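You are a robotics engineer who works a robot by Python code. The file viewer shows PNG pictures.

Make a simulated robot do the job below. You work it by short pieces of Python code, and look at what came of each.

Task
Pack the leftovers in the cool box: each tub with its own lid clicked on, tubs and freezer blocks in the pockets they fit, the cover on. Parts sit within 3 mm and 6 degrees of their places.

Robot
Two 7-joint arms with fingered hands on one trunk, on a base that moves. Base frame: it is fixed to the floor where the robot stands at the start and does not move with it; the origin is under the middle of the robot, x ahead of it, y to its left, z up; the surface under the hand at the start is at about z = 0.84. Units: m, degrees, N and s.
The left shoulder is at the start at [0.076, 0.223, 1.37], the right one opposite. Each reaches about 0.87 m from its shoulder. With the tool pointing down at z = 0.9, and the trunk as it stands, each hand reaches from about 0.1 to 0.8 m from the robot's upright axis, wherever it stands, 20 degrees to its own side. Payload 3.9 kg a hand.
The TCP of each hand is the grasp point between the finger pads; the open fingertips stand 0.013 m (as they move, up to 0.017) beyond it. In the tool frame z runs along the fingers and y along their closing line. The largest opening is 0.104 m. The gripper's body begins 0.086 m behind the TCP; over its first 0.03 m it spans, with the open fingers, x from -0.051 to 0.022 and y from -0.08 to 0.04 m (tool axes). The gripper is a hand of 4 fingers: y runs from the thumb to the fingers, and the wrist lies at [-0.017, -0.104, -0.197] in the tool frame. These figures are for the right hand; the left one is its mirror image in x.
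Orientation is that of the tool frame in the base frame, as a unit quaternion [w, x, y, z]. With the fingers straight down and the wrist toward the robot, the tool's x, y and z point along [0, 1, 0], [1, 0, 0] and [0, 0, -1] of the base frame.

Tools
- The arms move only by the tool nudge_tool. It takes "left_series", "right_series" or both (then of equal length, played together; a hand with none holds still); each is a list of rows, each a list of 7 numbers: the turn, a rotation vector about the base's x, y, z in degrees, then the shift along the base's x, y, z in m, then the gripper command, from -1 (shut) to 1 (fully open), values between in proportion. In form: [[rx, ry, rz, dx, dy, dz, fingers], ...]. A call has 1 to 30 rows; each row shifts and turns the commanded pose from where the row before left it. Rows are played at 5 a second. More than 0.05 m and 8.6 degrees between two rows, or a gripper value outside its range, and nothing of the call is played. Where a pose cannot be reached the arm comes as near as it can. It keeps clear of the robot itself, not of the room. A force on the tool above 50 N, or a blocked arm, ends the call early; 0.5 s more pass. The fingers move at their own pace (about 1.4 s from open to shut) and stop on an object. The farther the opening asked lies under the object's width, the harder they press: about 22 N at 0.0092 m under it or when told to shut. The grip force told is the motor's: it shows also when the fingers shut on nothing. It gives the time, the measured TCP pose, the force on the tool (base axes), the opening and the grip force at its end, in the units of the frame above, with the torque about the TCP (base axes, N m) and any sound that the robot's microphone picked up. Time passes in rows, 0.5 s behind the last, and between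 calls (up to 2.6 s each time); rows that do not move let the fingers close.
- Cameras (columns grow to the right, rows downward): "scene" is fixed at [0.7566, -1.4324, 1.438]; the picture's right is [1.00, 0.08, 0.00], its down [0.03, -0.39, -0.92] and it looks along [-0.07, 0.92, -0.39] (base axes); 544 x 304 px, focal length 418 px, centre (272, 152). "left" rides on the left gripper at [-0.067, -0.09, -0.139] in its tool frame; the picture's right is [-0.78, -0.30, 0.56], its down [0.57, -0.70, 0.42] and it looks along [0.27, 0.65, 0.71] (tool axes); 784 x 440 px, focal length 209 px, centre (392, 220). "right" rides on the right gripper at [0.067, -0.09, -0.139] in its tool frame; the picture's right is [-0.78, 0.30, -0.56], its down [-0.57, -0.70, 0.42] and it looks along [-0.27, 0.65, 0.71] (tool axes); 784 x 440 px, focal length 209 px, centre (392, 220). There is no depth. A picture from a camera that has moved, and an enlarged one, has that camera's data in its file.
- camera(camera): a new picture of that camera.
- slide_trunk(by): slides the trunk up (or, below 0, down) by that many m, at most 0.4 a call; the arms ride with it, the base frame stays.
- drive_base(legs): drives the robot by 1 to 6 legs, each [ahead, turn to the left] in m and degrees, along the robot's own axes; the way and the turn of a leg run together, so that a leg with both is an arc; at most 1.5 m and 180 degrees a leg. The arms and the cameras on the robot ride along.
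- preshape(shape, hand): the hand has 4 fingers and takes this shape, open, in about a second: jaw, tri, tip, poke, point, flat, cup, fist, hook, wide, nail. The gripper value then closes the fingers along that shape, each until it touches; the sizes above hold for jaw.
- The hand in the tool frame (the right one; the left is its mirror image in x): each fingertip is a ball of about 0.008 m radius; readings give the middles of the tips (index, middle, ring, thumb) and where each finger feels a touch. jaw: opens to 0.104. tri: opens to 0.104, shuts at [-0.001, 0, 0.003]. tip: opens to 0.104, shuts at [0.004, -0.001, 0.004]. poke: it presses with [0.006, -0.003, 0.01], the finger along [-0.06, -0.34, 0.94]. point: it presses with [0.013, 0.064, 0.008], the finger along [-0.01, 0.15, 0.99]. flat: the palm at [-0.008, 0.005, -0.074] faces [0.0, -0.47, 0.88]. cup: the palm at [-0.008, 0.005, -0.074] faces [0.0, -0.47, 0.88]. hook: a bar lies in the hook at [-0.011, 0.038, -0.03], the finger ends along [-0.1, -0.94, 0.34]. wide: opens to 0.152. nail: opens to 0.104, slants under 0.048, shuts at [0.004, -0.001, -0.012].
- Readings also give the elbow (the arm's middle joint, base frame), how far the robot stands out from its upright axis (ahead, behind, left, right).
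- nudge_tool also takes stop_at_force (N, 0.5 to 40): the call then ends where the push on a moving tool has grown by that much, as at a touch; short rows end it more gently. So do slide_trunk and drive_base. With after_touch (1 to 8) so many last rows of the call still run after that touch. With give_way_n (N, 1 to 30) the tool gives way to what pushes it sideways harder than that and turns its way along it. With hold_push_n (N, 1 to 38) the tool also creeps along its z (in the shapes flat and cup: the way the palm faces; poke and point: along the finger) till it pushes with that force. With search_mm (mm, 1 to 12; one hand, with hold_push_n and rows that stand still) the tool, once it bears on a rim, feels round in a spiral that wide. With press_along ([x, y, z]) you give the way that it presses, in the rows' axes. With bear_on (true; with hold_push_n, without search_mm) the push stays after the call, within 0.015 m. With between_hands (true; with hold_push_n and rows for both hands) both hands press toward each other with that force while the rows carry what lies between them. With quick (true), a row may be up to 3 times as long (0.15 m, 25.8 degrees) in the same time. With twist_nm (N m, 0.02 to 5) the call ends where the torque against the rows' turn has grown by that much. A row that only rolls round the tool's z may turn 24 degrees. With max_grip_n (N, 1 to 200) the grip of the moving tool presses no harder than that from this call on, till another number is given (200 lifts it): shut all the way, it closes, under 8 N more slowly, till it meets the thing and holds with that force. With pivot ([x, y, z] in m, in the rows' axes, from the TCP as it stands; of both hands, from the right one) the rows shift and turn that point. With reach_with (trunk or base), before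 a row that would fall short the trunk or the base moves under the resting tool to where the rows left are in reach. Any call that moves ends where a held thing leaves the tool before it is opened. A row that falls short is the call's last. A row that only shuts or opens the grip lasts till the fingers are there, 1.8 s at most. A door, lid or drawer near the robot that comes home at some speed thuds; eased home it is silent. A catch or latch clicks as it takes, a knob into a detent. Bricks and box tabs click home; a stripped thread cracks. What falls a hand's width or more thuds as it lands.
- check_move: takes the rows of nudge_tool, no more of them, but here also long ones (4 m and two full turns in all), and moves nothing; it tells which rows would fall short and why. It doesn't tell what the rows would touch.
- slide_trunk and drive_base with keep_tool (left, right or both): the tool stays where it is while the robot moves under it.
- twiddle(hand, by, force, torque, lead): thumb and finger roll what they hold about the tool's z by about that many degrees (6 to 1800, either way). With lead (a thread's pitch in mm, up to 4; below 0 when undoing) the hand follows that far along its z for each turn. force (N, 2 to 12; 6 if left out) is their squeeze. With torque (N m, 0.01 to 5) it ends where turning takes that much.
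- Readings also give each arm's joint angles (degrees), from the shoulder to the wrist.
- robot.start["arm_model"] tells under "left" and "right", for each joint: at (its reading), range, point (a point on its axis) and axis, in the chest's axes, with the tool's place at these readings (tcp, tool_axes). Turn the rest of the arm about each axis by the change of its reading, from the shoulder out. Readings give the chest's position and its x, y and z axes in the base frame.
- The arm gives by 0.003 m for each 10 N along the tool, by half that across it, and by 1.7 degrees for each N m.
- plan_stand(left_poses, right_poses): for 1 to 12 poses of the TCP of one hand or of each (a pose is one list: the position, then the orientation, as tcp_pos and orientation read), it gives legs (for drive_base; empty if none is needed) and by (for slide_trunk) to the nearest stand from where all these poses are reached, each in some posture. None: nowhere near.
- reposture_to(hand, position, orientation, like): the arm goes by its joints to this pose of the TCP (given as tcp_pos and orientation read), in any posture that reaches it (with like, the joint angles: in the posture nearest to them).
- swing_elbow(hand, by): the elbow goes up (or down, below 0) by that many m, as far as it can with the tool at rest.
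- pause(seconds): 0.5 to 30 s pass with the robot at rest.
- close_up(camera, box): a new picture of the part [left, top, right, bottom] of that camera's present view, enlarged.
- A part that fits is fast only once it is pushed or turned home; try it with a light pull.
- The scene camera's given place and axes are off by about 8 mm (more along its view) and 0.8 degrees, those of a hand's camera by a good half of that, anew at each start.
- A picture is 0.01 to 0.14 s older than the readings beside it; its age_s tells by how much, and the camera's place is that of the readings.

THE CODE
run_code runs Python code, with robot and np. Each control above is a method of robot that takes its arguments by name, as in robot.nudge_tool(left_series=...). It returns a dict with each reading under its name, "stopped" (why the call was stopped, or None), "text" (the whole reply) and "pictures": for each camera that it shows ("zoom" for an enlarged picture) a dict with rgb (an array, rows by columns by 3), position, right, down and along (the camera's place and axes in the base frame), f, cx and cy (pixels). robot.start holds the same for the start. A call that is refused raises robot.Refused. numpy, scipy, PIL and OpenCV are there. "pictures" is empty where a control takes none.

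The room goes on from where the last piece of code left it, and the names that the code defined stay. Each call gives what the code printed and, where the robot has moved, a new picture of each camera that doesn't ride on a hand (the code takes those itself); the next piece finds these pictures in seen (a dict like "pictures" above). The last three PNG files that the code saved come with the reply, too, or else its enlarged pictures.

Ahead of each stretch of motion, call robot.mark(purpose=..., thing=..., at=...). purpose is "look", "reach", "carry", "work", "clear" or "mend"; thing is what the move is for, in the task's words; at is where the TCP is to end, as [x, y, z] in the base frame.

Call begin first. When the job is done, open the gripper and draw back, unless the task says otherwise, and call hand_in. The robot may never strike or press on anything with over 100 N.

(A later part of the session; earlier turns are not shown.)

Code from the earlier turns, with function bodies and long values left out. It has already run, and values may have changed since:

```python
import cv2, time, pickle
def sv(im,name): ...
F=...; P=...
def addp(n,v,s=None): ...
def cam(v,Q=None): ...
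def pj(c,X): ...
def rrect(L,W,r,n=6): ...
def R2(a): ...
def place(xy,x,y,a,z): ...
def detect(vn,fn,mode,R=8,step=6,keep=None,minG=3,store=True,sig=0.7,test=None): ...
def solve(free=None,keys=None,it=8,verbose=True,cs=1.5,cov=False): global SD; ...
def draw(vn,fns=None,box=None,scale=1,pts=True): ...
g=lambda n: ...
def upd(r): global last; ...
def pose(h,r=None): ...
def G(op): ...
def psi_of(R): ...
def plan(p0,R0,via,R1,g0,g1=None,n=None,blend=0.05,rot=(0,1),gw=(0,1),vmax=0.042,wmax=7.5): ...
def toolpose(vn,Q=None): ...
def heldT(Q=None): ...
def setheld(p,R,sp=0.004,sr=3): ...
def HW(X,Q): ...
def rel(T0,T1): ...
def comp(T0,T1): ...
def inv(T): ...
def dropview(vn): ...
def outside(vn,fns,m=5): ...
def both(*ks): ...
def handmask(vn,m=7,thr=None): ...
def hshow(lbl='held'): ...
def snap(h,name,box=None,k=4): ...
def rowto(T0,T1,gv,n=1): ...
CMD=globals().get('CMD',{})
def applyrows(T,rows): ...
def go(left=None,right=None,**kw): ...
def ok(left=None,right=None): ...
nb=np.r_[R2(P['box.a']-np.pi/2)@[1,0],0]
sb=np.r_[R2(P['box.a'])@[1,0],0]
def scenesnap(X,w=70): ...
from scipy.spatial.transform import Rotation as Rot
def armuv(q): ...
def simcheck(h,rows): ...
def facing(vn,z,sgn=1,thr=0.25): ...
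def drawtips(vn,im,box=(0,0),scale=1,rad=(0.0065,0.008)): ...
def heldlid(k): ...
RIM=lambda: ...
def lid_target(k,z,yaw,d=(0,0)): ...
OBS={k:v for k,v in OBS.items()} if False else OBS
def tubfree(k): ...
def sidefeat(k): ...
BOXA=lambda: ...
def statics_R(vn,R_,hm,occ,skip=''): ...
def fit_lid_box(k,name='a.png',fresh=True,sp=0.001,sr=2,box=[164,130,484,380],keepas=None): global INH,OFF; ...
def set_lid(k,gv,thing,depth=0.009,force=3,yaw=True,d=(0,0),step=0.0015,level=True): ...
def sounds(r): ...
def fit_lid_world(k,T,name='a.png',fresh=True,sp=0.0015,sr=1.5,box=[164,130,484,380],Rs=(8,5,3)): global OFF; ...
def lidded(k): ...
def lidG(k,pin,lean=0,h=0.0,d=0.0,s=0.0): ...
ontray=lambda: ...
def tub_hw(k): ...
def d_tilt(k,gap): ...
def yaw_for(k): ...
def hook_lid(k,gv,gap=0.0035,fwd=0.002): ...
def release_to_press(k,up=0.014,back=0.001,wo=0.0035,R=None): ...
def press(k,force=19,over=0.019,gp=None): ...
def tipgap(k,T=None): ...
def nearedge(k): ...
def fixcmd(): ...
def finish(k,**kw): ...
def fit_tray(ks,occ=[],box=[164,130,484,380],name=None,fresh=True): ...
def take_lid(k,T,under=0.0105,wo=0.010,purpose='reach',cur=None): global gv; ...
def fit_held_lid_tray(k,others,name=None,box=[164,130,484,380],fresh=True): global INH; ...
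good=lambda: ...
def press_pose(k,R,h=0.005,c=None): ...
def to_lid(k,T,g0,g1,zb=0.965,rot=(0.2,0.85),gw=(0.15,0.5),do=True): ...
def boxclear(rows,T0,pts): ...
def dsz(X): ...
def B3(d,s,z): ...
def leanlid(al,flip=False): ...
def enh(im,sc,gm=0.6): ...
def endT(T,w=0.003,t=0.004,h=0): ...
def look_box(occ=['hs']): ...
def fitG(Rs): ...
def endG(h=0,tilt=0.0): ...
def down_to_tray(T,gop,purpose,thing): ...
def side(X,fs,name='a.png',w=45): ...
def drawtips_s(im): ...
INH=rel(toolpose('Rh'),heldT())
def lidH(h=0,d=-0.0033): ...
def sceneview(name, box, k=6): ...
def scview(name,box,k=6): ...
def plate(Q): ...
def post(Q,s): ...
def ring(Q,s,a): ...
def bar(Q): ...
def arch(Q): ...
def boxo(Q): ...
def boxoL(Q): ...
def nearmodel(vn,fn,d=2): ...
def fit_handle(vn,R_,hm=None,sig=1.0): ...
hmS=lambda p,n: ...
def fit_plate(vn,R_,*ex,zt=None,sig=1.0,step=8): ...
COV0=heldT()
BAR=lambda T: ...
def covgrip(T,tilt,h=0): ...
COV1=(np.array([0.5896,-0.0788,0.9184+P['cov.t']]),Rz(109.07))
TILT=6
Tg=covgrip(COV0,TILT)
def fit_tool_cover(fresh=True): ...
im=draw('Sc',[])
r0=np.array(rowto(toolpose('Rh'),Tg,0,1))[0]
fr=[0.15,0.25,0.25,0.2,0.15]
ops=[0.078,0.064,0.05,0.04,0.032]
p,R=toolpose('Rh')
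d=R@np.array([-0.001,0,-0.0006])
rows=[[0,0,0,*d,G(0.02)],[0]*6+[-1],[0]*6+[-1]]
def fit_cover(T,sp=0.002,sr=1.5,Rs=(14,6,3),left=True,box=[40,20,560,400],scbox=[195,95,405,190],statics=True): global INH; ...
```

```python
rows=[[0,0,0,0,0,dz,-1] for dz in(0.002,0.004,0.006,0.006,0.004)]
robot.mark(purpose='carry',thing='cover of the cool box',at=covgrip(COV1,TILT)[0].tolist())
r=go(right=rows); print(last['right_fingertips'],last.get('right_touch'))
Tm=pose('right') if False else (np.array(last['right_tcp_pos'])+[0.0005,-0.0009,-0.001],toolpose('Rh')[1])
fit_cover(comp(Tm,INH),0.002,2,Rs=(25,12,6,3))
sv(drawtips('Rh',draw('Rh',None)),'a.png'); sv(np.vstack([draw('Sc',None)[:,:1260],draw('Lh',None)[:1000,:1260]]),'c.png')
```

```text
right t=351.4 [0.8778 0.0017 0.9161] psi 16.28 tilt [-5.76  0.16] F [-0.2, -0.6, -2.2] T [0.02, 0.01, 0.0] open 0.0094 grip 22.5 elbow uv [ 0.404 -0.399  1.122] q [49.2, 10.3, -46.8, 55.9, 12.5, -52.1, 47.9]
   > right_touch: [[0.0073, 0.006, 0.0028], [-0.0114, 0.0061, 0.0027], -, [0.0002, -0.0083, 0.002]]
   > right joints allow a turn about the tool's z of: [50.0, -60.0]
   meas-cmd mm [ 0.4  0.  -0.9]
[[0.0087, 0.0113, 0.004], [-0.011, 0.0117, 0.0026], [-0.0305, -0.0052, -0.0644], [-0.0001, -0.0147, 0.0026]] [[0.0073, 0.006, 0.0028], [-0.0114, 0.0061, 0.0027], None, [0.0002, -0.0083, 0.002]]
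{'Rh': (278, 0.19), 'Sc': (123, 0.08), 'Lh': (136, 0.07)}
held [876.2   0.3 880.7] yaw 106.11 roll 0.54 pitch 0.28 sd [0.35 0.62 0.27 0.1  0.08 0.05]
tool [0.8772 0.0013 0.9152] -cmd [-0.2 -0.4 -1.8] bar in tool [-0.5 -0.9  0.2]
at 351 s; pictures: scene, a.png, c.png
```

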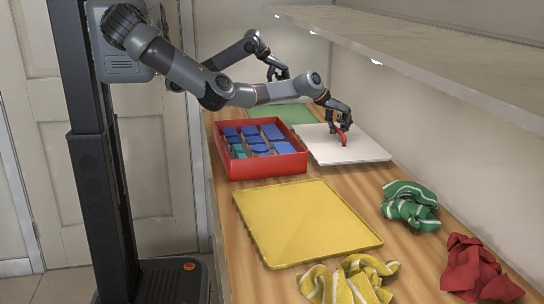

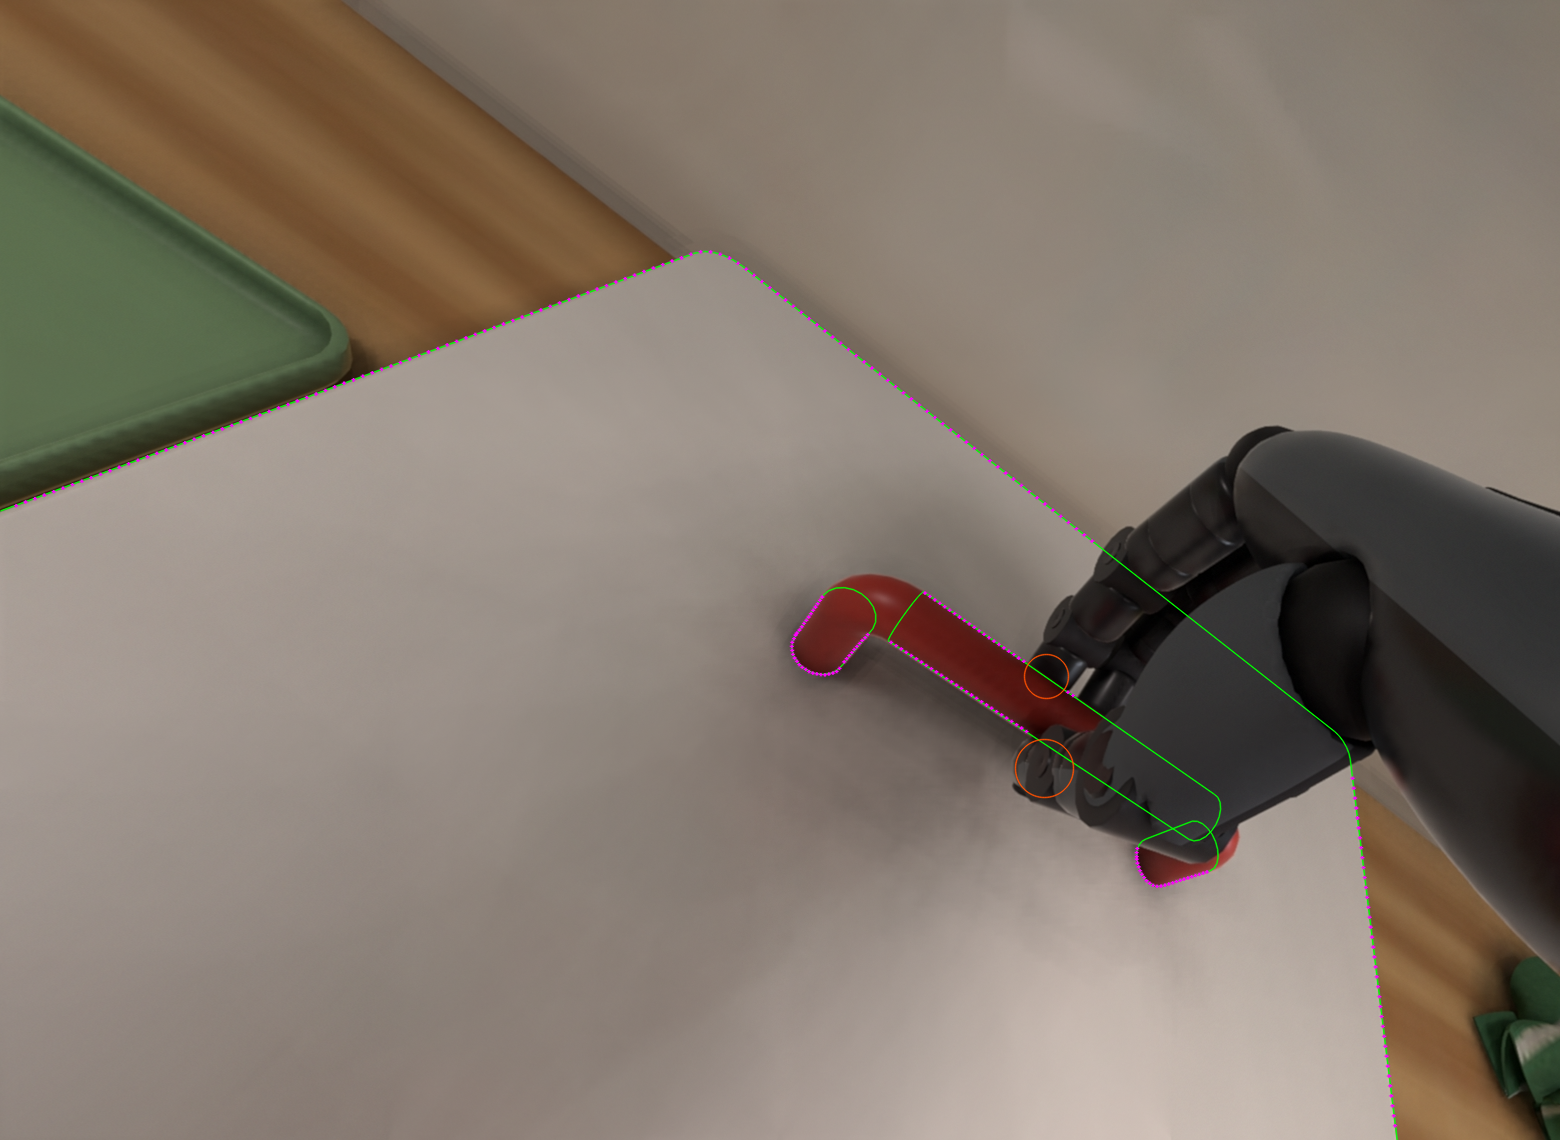

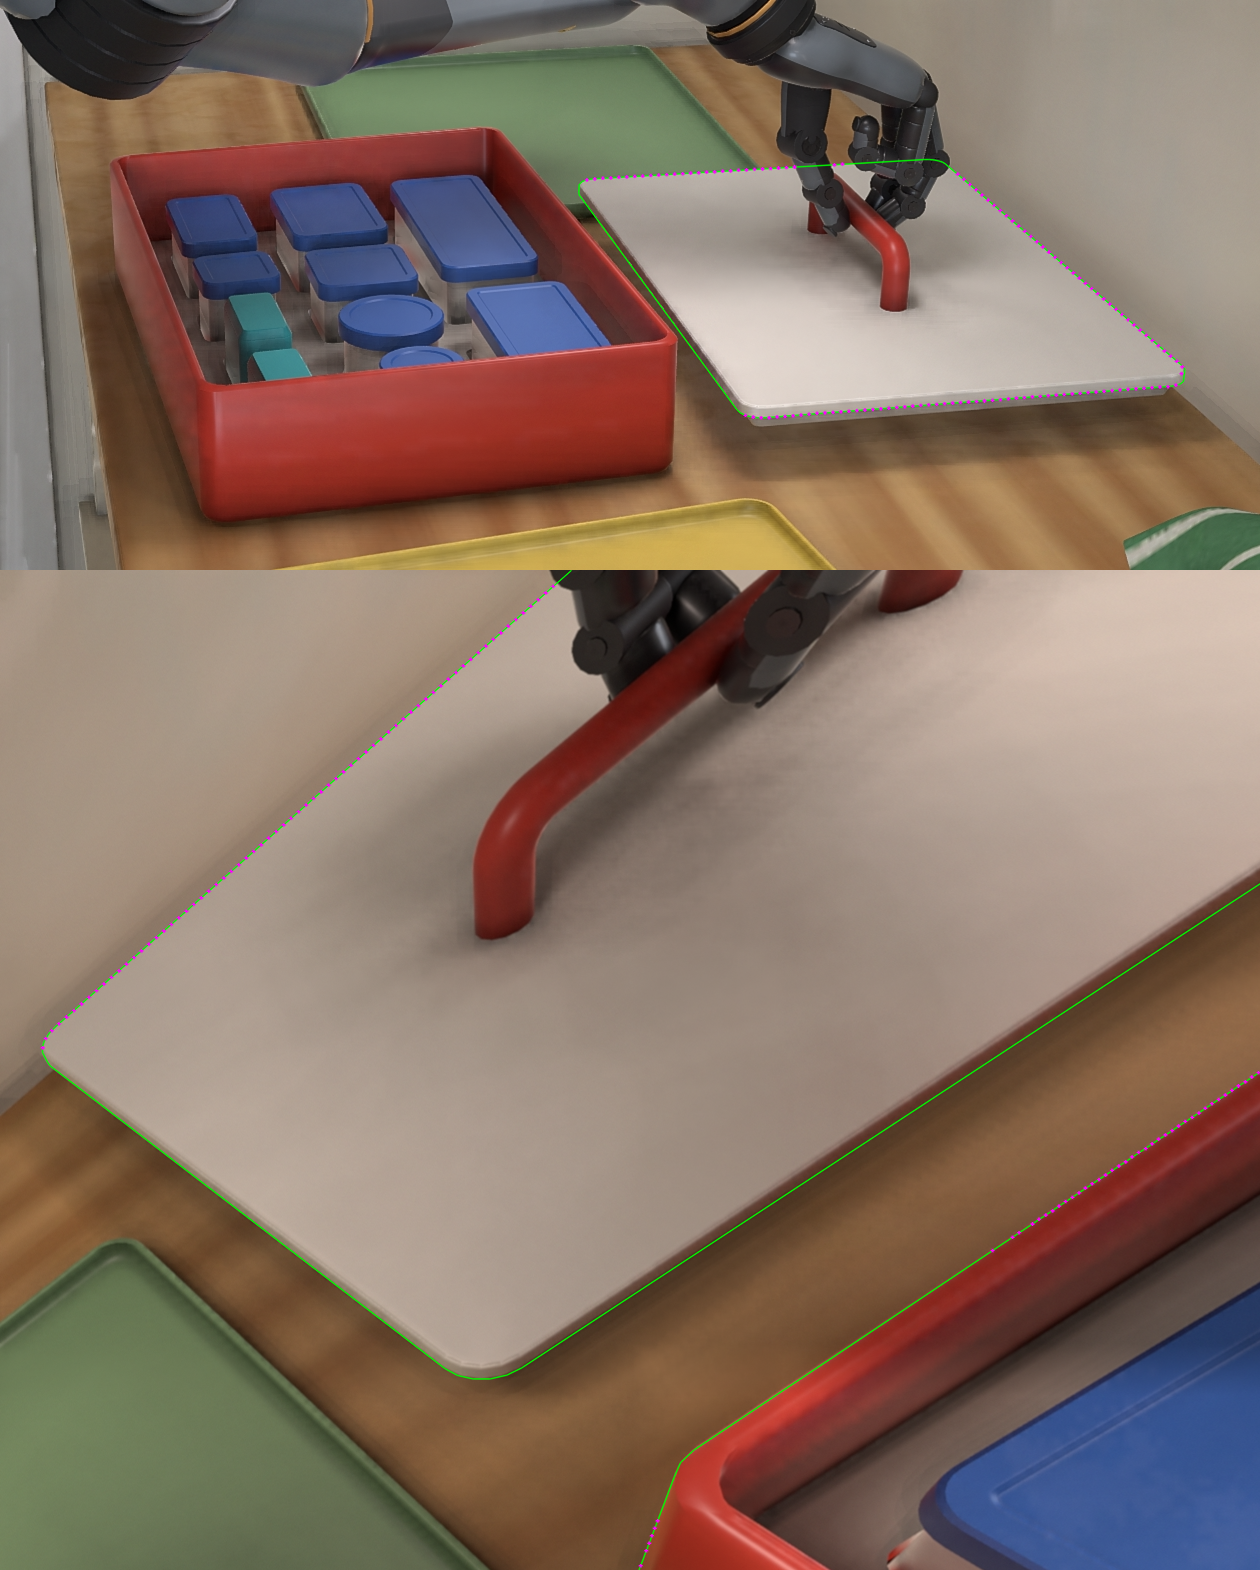

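```python
for n,v,s in [('cov.li',0.0075,0.002),('cov.lh',0.0176,0.0005),('cov.lc',0.003,0.001)]: addp(n,v,s)
def lip(Q):
    a=lambda d,z:place(rrect(Q['cov.L']-2*d,Q['cov.W']-2*d,max(Q['cov.r']-d+0.001,0.001)),0,0,0,z)
    return np.vstack([a(Q['cov.li'],-Q['cov.t']),a(Q['cov.li'],-Q['cov.lh']+Q['cov.lc']),a(Q['cov.li']+Q['cov.lc'],-Q['cov.lh'])])
F['hlip']=lambda Q:(HW(lip(Q),Q),True)
ims=[]
for sx,sy in((-1,1),(-1,-1),(1,1)):
    X=HW(np.array([[sx*0.18,sy*0.122,-0.006]]),P)[0]; scenesnap(X,w=22)
    raw=draw('Sh',[]); ims.append(np.hstack([cv2.resize(raw,(900,503),interpolation=cv2.INTER_CUBIC),cv2.resize(draw('Sh',['hv','hvt','hlip']),(900,503),interpolation=cv2.INTER_CUBIC)]))
sv(np.vstack(ims),'a.png'); dropview('Sh')
```

```text
at 351 s; pictures: a.png
```

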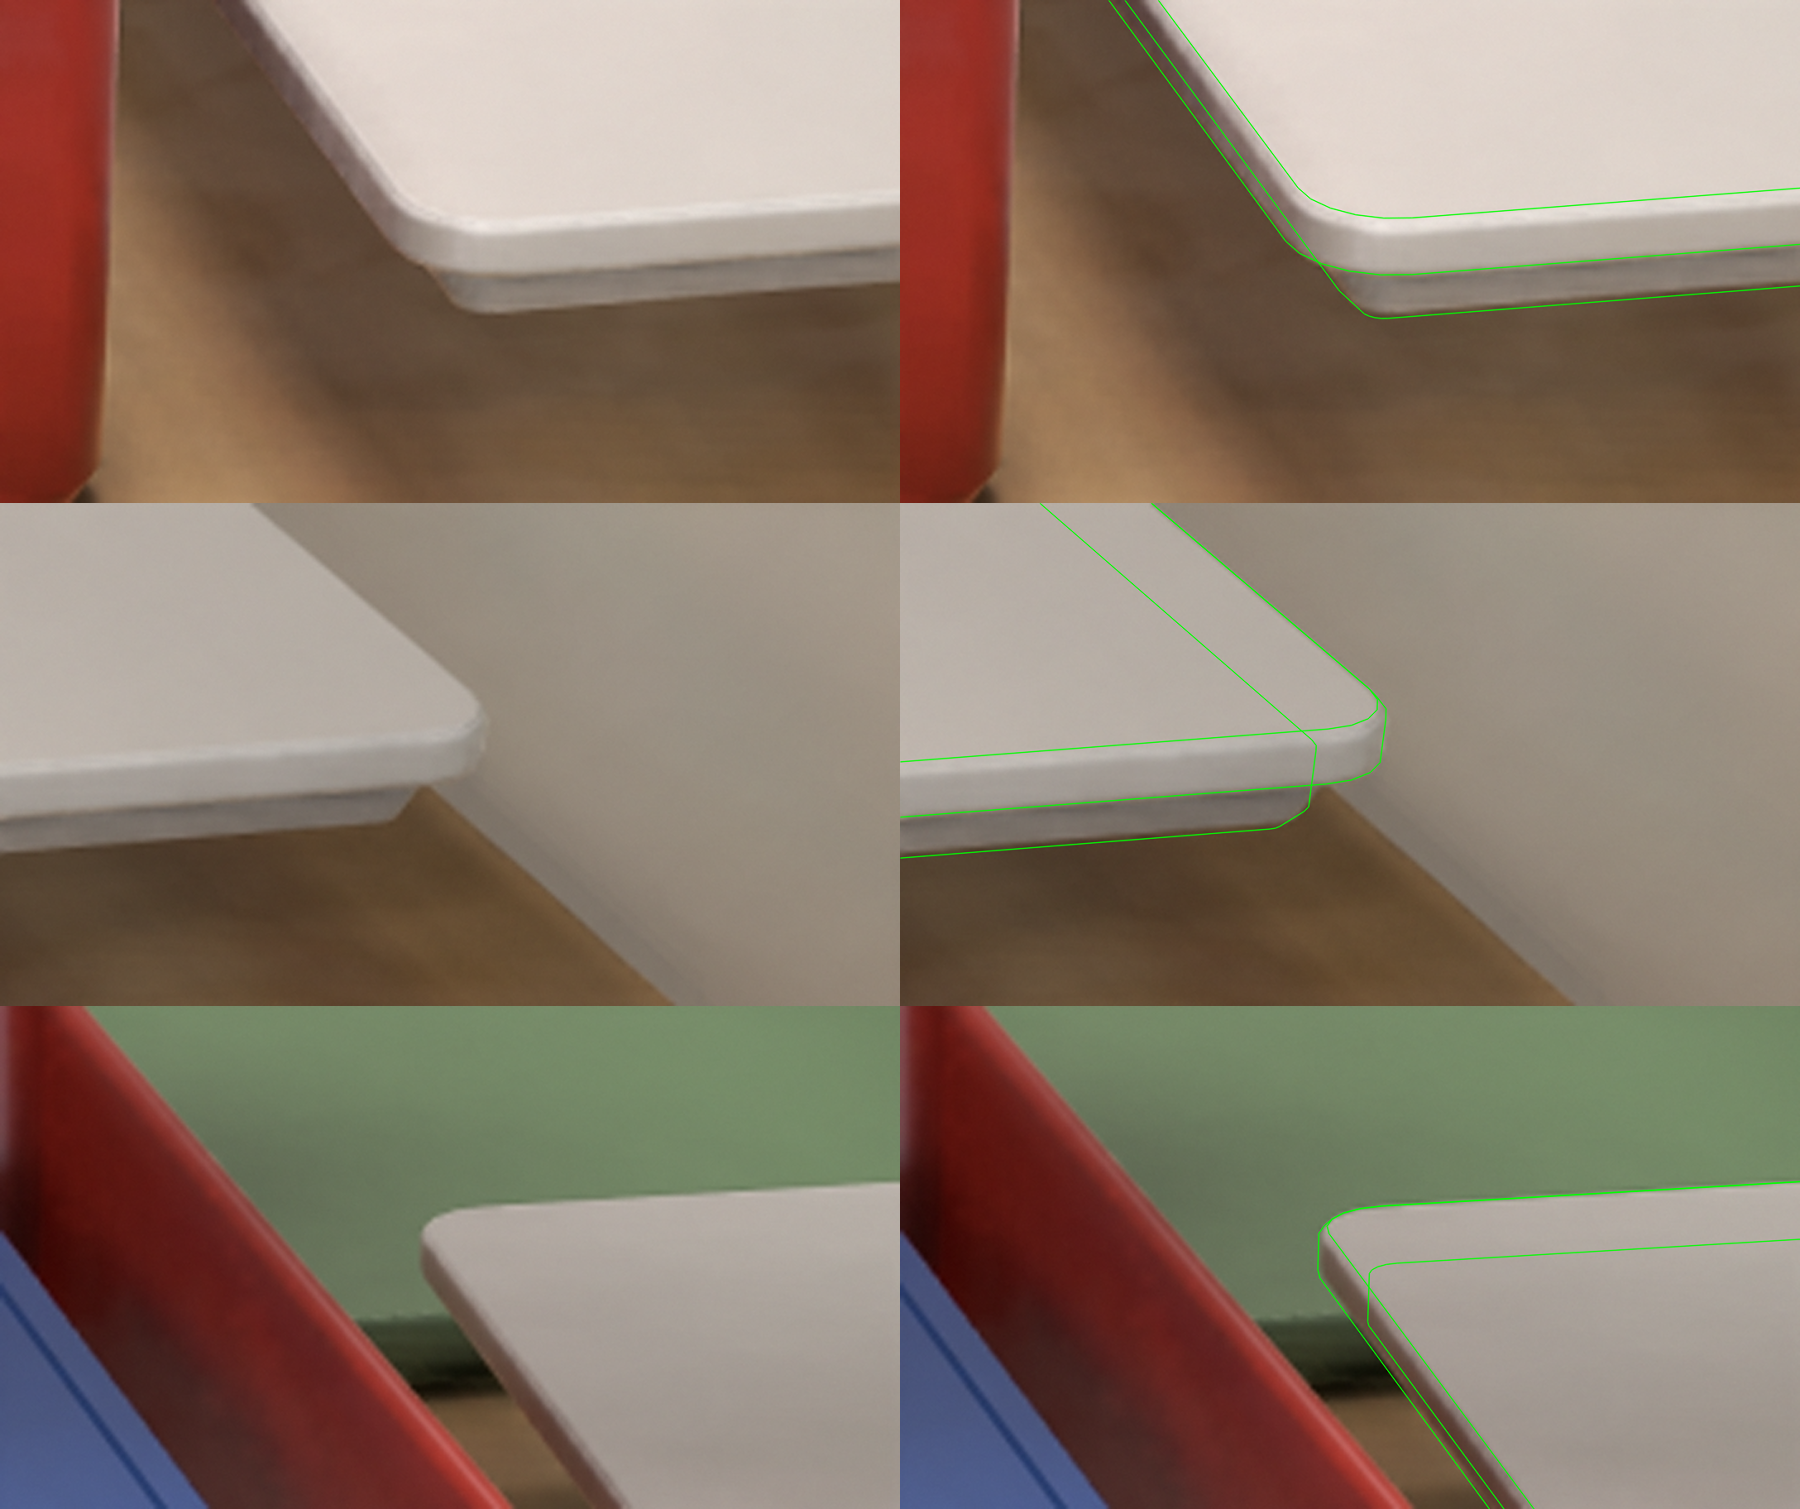

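```python
P['cov.li']=0.0065;P['cov.lc']=0.007;P['cov.lh']=0.0172
def lip(Q):
    a=lambda d,z:place(rrect(Q['cov.L']-2*d,Q['cov.W']-2*d,max(Q['cov.r']-d+0.001,0.003)),0,0,0,z)
    return np.vstack([a(Q['cov.li'],-Q['cov.t']),a(Q['cov.li'],-Q['cov.lh']+Q['cov.lc']),a(Q['cov.li']+0.0033,-Q['cov.lh'])])
Tl=(COV1[0]+[0,0,0.019],COV1[1]); T1=comp(Tl,inv(INH)); T0=CMD['right']; zc=0.957+(T1[0][2]-Tl[0][2])
e=T1[0]-T0[0]; e[2]=0; e/=np.linalg.norm(e)
via=[np.r_[(T0[0]+e*0.008)[:2],zc],np.r_[(T1[0]-e*0.03)[:2],zc],T1[0]]
rows=plan(*T0,via,T1[1],-1,blend=0.03,rot=(0.3,0.85),vmax=0.028); print(len(rows),T1[0],zc); simcheck('right',rows)
edge=np.array([[x,y,z] for x in np.linspace(-0.186,0.186,9) for y,z in((0.128,-0.007),(0.119,-0.0176),(-0.119,-0.0176),(0,-0.0176))])
pts=edge@INH[1].T+INH[0]
for i in range(1,len(rows)+1):
    p,R=applyrows(T0,rows[:i]); X=p+pts@R.T; ds=(X[:,:2]-g('box'))@R2(BOXA()); ex=np.maximum(np.abs(ds)-[0.129,0.187],0); dz=np.maximum(X[:,2]-0.9184,0)
    print(i,p.round(3),'clear %.1f'%(np.sqrt((ex**2).sum(1)+dz**2).min()*1000),end=' | ')
ok(right=rows)
```

```text
16 [ 0.5903 -0.078   0.9788] 0.9914228865912269
model: elbow u,v,z ranges [ 0.22 -0.52  1.04] [ 0.41 -0.4   1.13] end q [ 10.  32. -54. 132.  -8. -84.  55.] margin 12.0 j 4
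1 [0.877 0.002 0.922] clear 31.9 | 2 [0.875 0.001 0.938] clear 30.3 | 3 [0.873 0.    0.964] clear 28.0 | 4 [ 0.861 -0.003  0.986] clear 29.4 | 5 [ 0.836 -0.01   0.991] clear 21.8 | 6 [ 0.811 -0.017  0.991] clear 21.2 | 7 [ 0.786 -0.024  0.991] clear 21.2 | 8 [ 0.76  -0.031  0.991] clear 21.2 | 9 [ 0.735 -0.038  0.991] clear 21.1 | 10 [ 0.71  -0.045  0.991] clear 20.9 | 11 [ 0.685 -0.052  0.991] clear 20.9 | 12 [ 0.659 -0.059  0.991] clear 21.0 | 13 [ 0.634 -0.066  0.991] clear 20.3 | 14 [ 0.609 -0.073  0.986] clear 15.4 | 15 [ 0.595 -0.077  0.981] clear 10.4 | 16 [ 0.59  -0.078  0.979] clear 8.3 | every row is in reach
right fingertips at the last pose, as now bent (base frame): [[0.597, -0.067, 0.974], [0.604, -0.084, 0.975], [0.588, -0.111, 1.039], [0.575, -0.083, 0.972]]
at 351 s; pictures: scene
```

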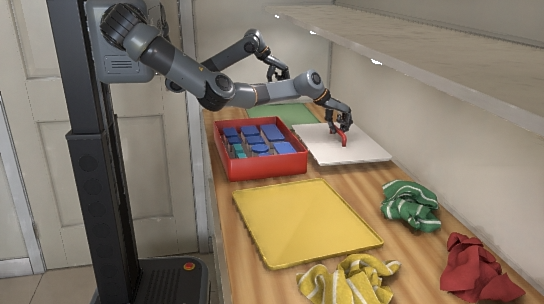

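```python
robot.mark(purpose='carry',thing='cover of the cool box',at=T1[0].tolist())
r=go(right=rows); print(last['right_fingertips'],last.get('right_touch'))
def measT():
    q=last['right_orientation']; return np.array(last['right_tcp_pos']),Rot.from_quat([q[1],q[2],q[3],q[0]]).as_matrix()
snap('right','Rh',[0,0,600,440],3); scview('Sc',[200,85,330,190],6); snap('left','Lh',[500,60,784,400],4)
setheld(*comp(measT(),INH),0.002,1.5)
sv(drawtips('Rh',draw('Rh',['hv','hbar','hp0','boxo'])),'a.png'); sv(cv2.resize(draw('Sc',['hv','hlip','boxo','hbar']),None,fx=2,fy=2,interpolation=cv2.INTER_CUBIC),'b.png'); sv(draw('Lh',['boxoL']),'c.png')
```

```text
right t=355.2 [ 0.5895 -0.0776  0.977 ] psi 19.39 tilt [-6.38  0.31] F [-0.6, -0.2, -2.7] T [0.01, -0.02, 0.0] open 0.0093 grip 21.6 elbow uv [ 0.222 -0.519  1.045] q [11.0, 32.7, -54.2, 131.9, -7.6, -83.8, 56.2]
   > right_touch: [[0.0076, 0.0052, 0.0029], [-0.0113, 0.0058, 0.0038], -, [-0.0009, -0.0103, 0.0033]]
   > right joints allow a turn about the tool's z of: [60.0, -270.0]
   meas-cmd mm [-0.8  0.4 -1.8]
[[0.0087, 0.0113, 0.004], [-0.011, 0.0109, 0.0032], [-0.0305, -0.0052, -0.0644], [-0.0001, -0.0147, 0.0026]] [[0.0076, 0.0052, 0.0029], [-0.0113, 0.0058, 0.0038], None, [-0.0009, -0.0103, 0.0033]]
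at 355 s; pictures: scene, a.png, b.png, c.png
```

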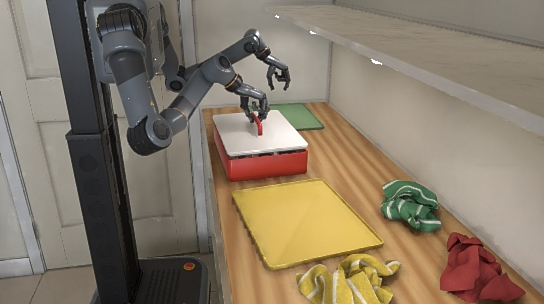

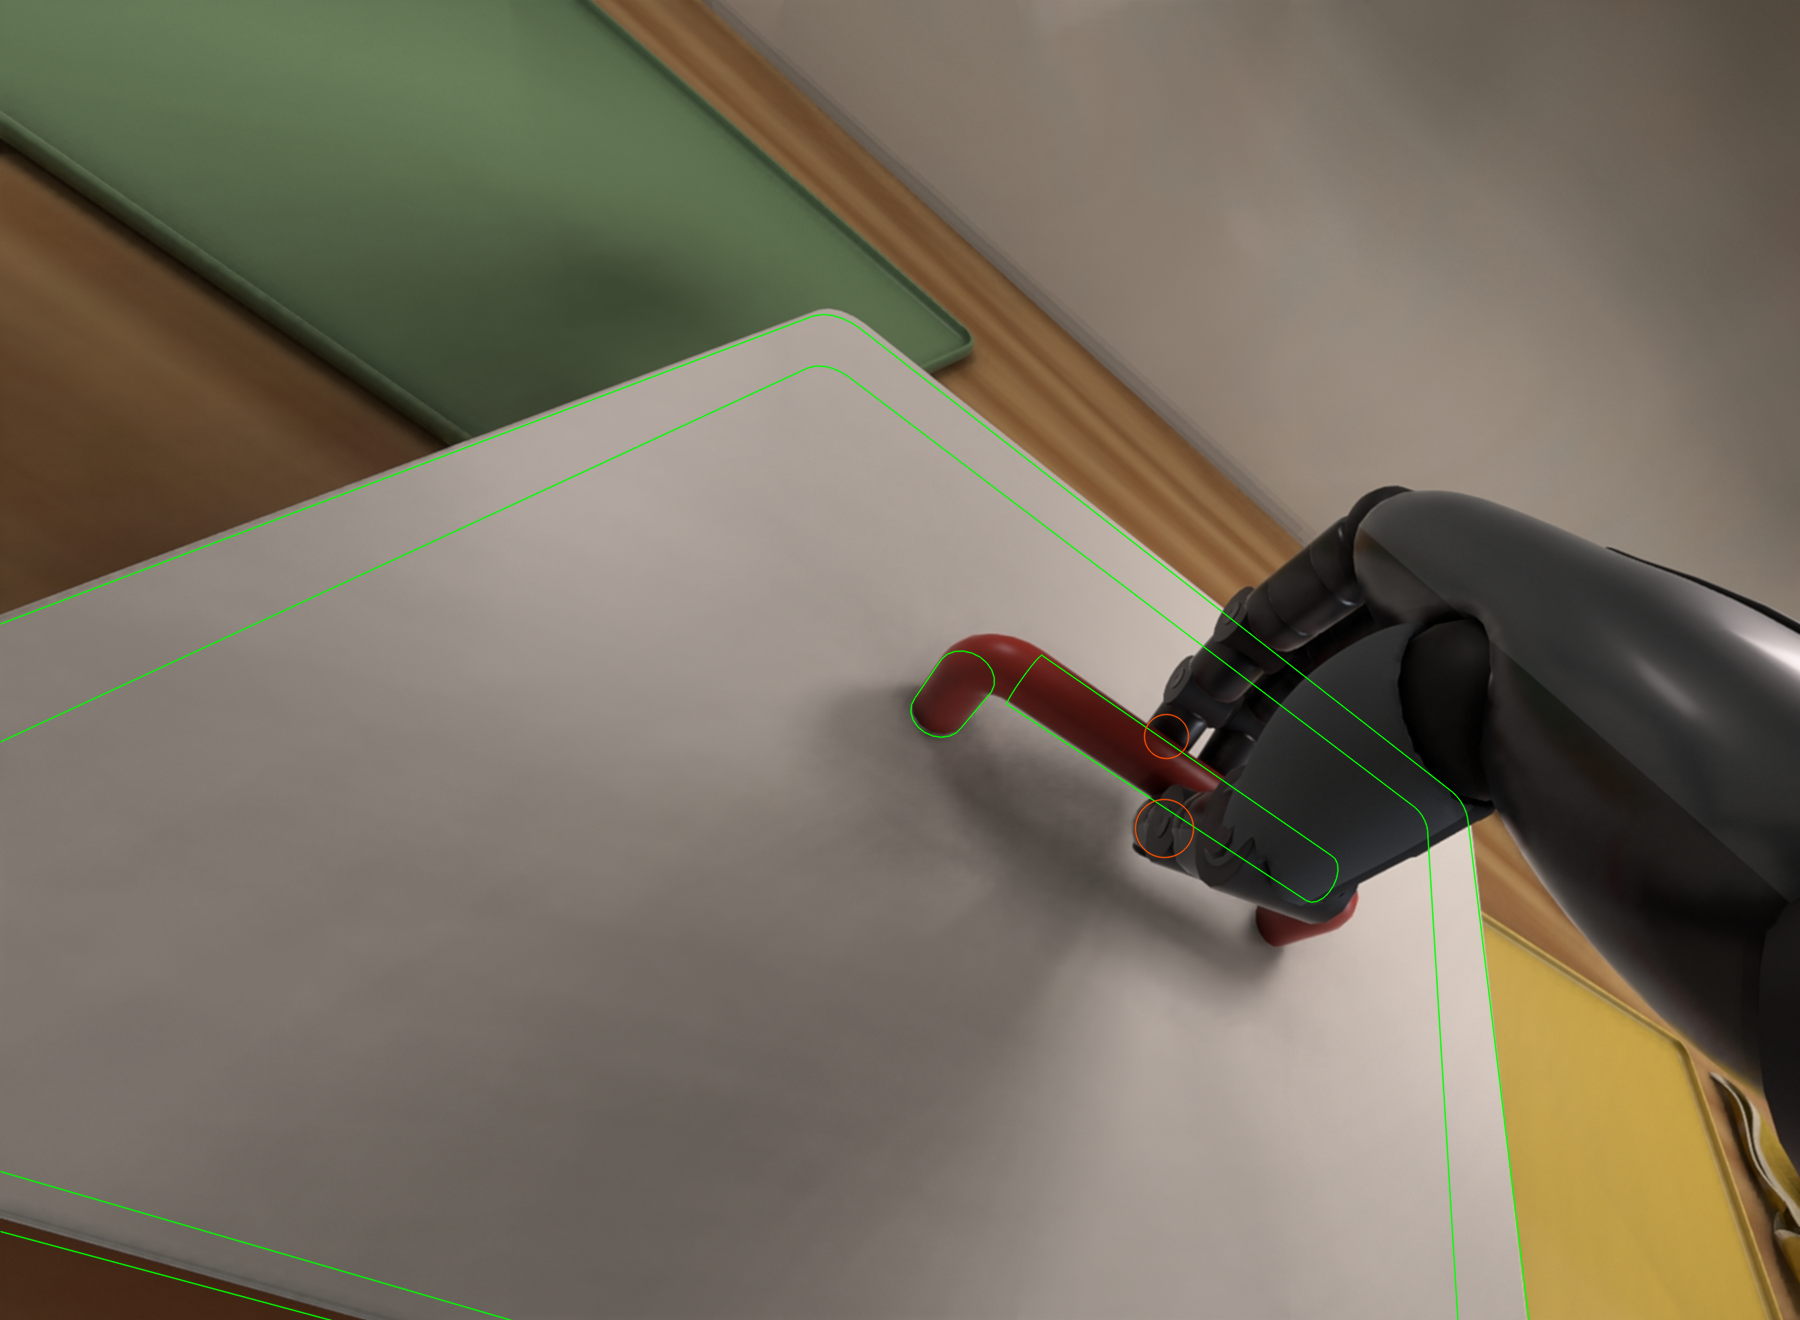

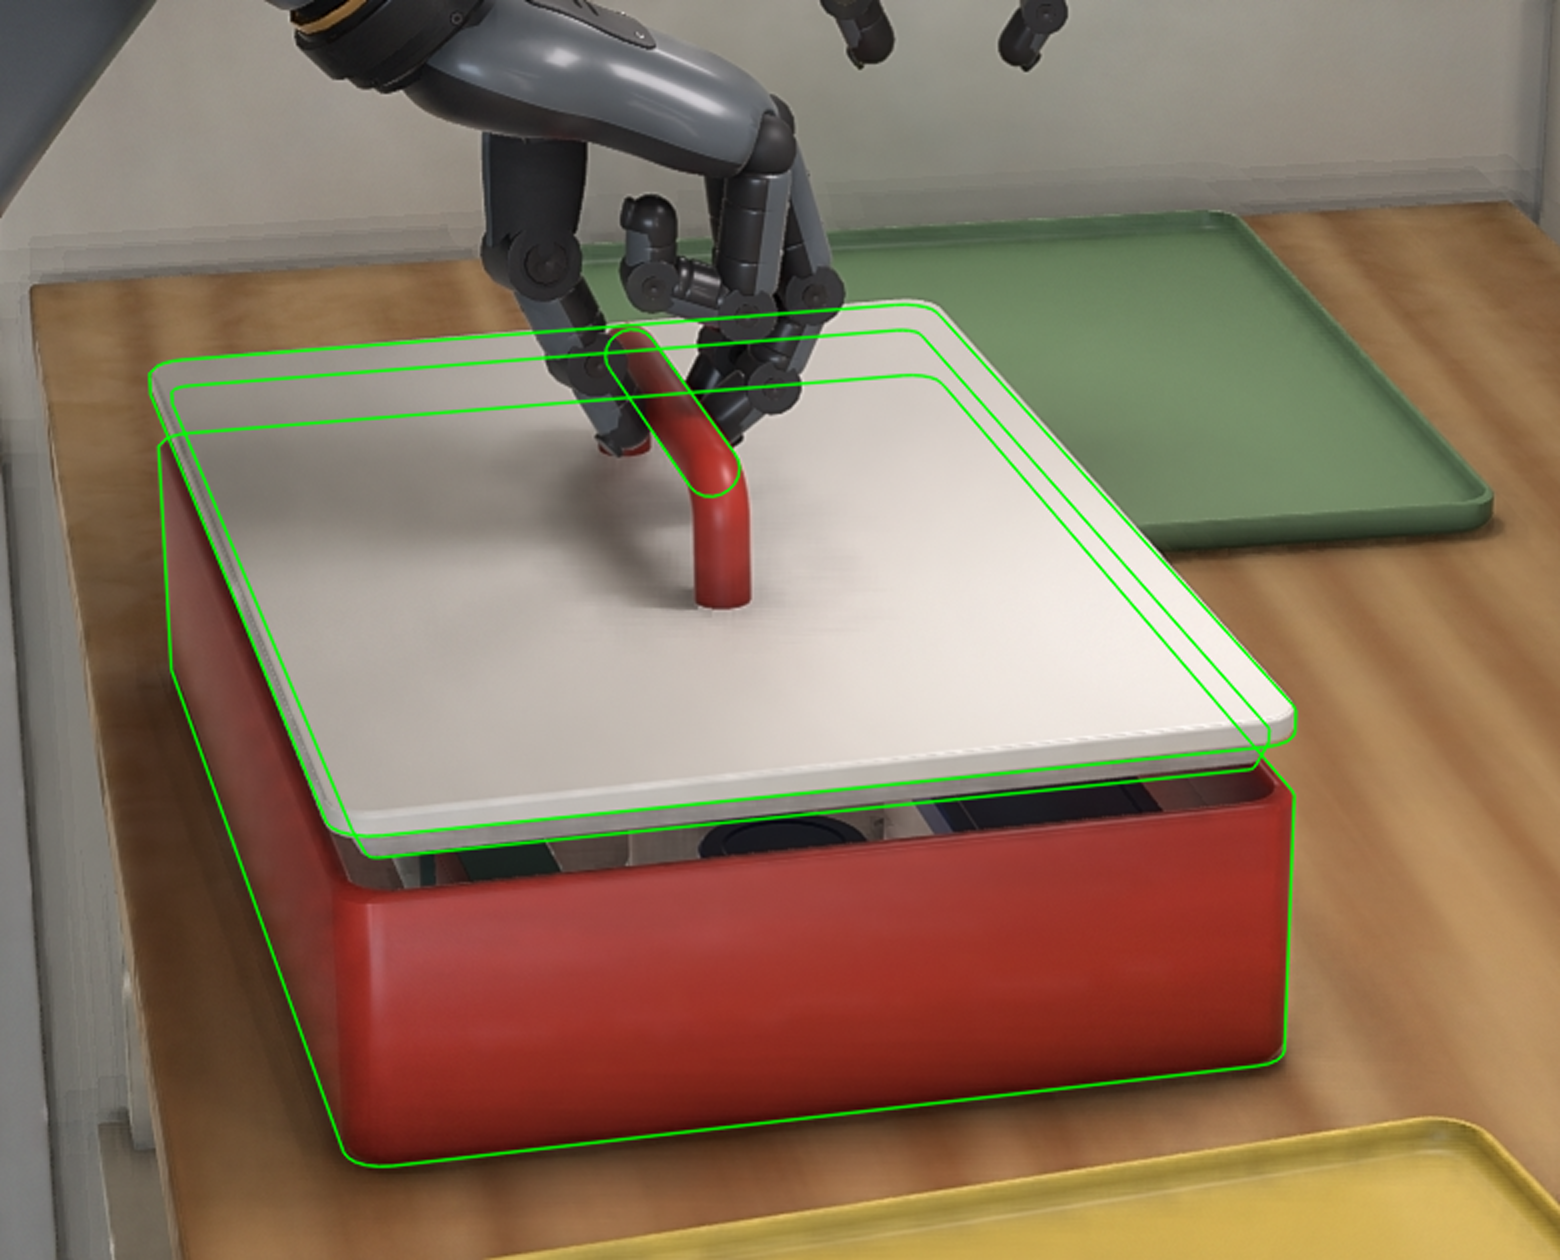

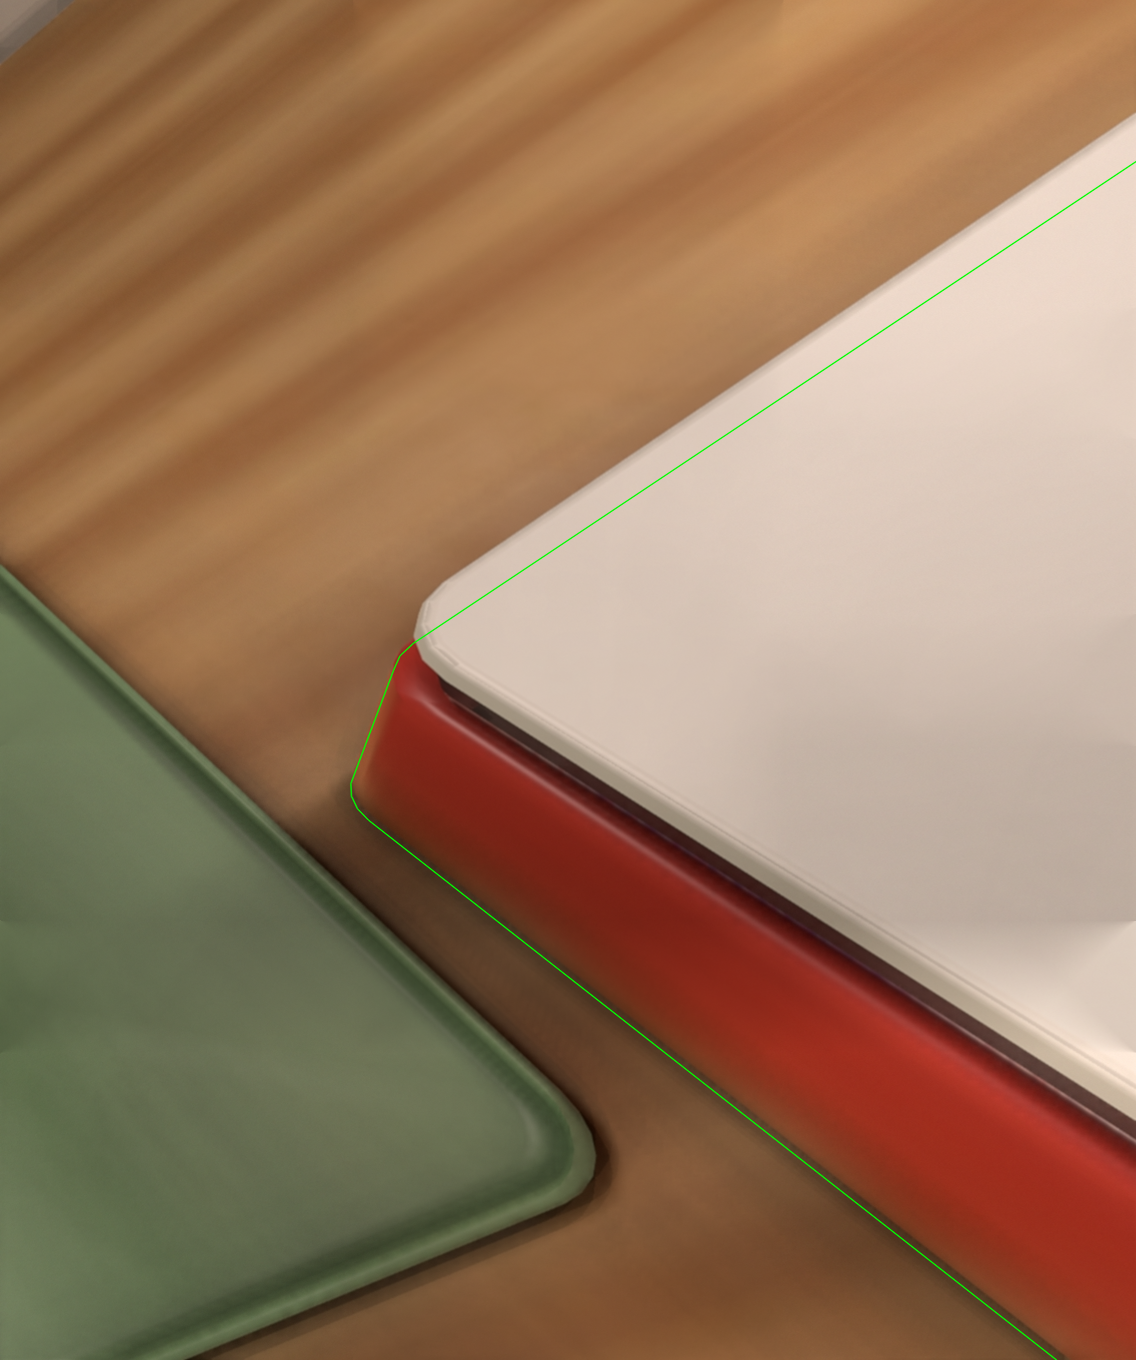

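```python
def plateL(Q):
    X=plate(Q); X[:,0]=np.maximum(X[:,0],-0.02); X[:,1]=np.minimum(X[:,1],0.02); return X
F['hvL']=lambda Q:(HW(plateL(Q),Q),True)
def fit_cover_box(T,fresh=True,Rs=(16,8,4,3),hand=True,sp=0.002,sr=1.5):
    global INH
    if fresh:
        if hand: snap('right','Rh',[0,0,600,440],3)
        scview('Sc',[200,85,330,190],6); snap('left','Lh',[500,60,784,400],4)
    if not hand: dropview('Rh')
    setheld(*T,sp,sr); hs=handmask('Sc')
    if hand: hm=handmask('Rh')
    for R_ in Rs:
        if hand:
            fit_plate('Rh',R_,hm,step=10); fit_handle('Rh',R_,hm)
        b=lambda p,n:np.abs(p[:,0]-pj(cam('Sc'),BAR(heldT())[None])[0,0])>105
        detect('Sc','hv','any',R=min(R_,5),step=6,keep=lambda p,n:((n[:,1]>0.5)|b(p,n))&(n[:,0]>-0.5),sig=1.0)
        e=np.diff(pj(cam('Sc'),HW(np.array([[-P['cov.hl'],0,0],[-P['cov.hl'],0,0.01]]),P)),axis=0)[0]; e/=np.linalg.norm(e)
        detect('Sc','hp1','red',R=min(R_,5),step=3,keep=lambda p,n:n@e<0.1,sig=1.0)
        detect('Lh','hvL','any',R=R_,step=8,keep=lambda p,n:(p[:,0]<1120)&(n[:,1]<0.3),sig=1.0)
        detect('Lh','hvL','red',R=min(R_,4),step=8,keep=lambda p,n:np.zeros(len(p),bool),sig=1.0,store=False) if False else None
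        detect('Lh','boxoL','red',R=min(R_,6),step=5,keep=both(outside('Lh',['hvL'],8),lambda p,n:(p[:,1]<800)&(p[:,0]<420)),sig=1.5)
        solve(free=lambda q:q.startswith(('Rh','Lh','h.')),cs=R_/3,verbose=R_==Rs[-1])
    hshow(); p,R=heldT(); off=(p[:2]-COV1[0][:2])@R2(BOXA())
    if hand:
        t=toolpose('Rh'); INH=rel(t,heldT()); print('tool',t[0],'-cmd',((t[0]-CMD['right'][0])*1000).round(1),'bar in tool',(t[1].T@(BAR(heldT())-t[0])*1000).round(1))
    print('off box (depth,side) mm',(off*1000).round(2),'yaw %.2f'%(np.degrees(P['h.a'])-109.07),'above seat %.2f'%((p[2]-COV1[0][2])*1000),'far edge up %.2f left edge up %.2f deg'%(np.degrees(-R[:,2]@nb),np.degrees(-R[:,2]@sb)))
    print('Lh',[round(P['Lh.t%d'%i]*1000,2) for i in range(3)])
    sv(cv2.resize(draw('Sc',None),None,fx=2,fy=2,interpolation=cv2.INTER_CUBIC),'b.png'); sv(draw('Lh',None)[400:1200,200:],'c.png')
fit_cover_box(comp(measT(),INH),fresh=False)
```

```text
{'Rh': (337, 0.19), 'Sc': (193, 0.06), 'Lh': (136, 0.07)}
held [588.8 -79.  943.5] yaw 109.06 roll -0.36 pitch -0.01 sd [0.15 0.32 0.16 0.07 0.07 0.05]
tool [ 0.5894 -0.0783  0.9782] -cmd [-0.9 -0.2 -0.5] bar in tool [-0.5 -1.1  0.5]
off box (depth,side) mm [-0.8   0.04] yaw -0.01 above seat 18.18 far edge up 0.36 left edge up 0.01 deg
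Lh [np.float64(0.01), np.float64(0.03), np.float64(-0.0)]
at 355 s; pictures: b.png, c.png
```

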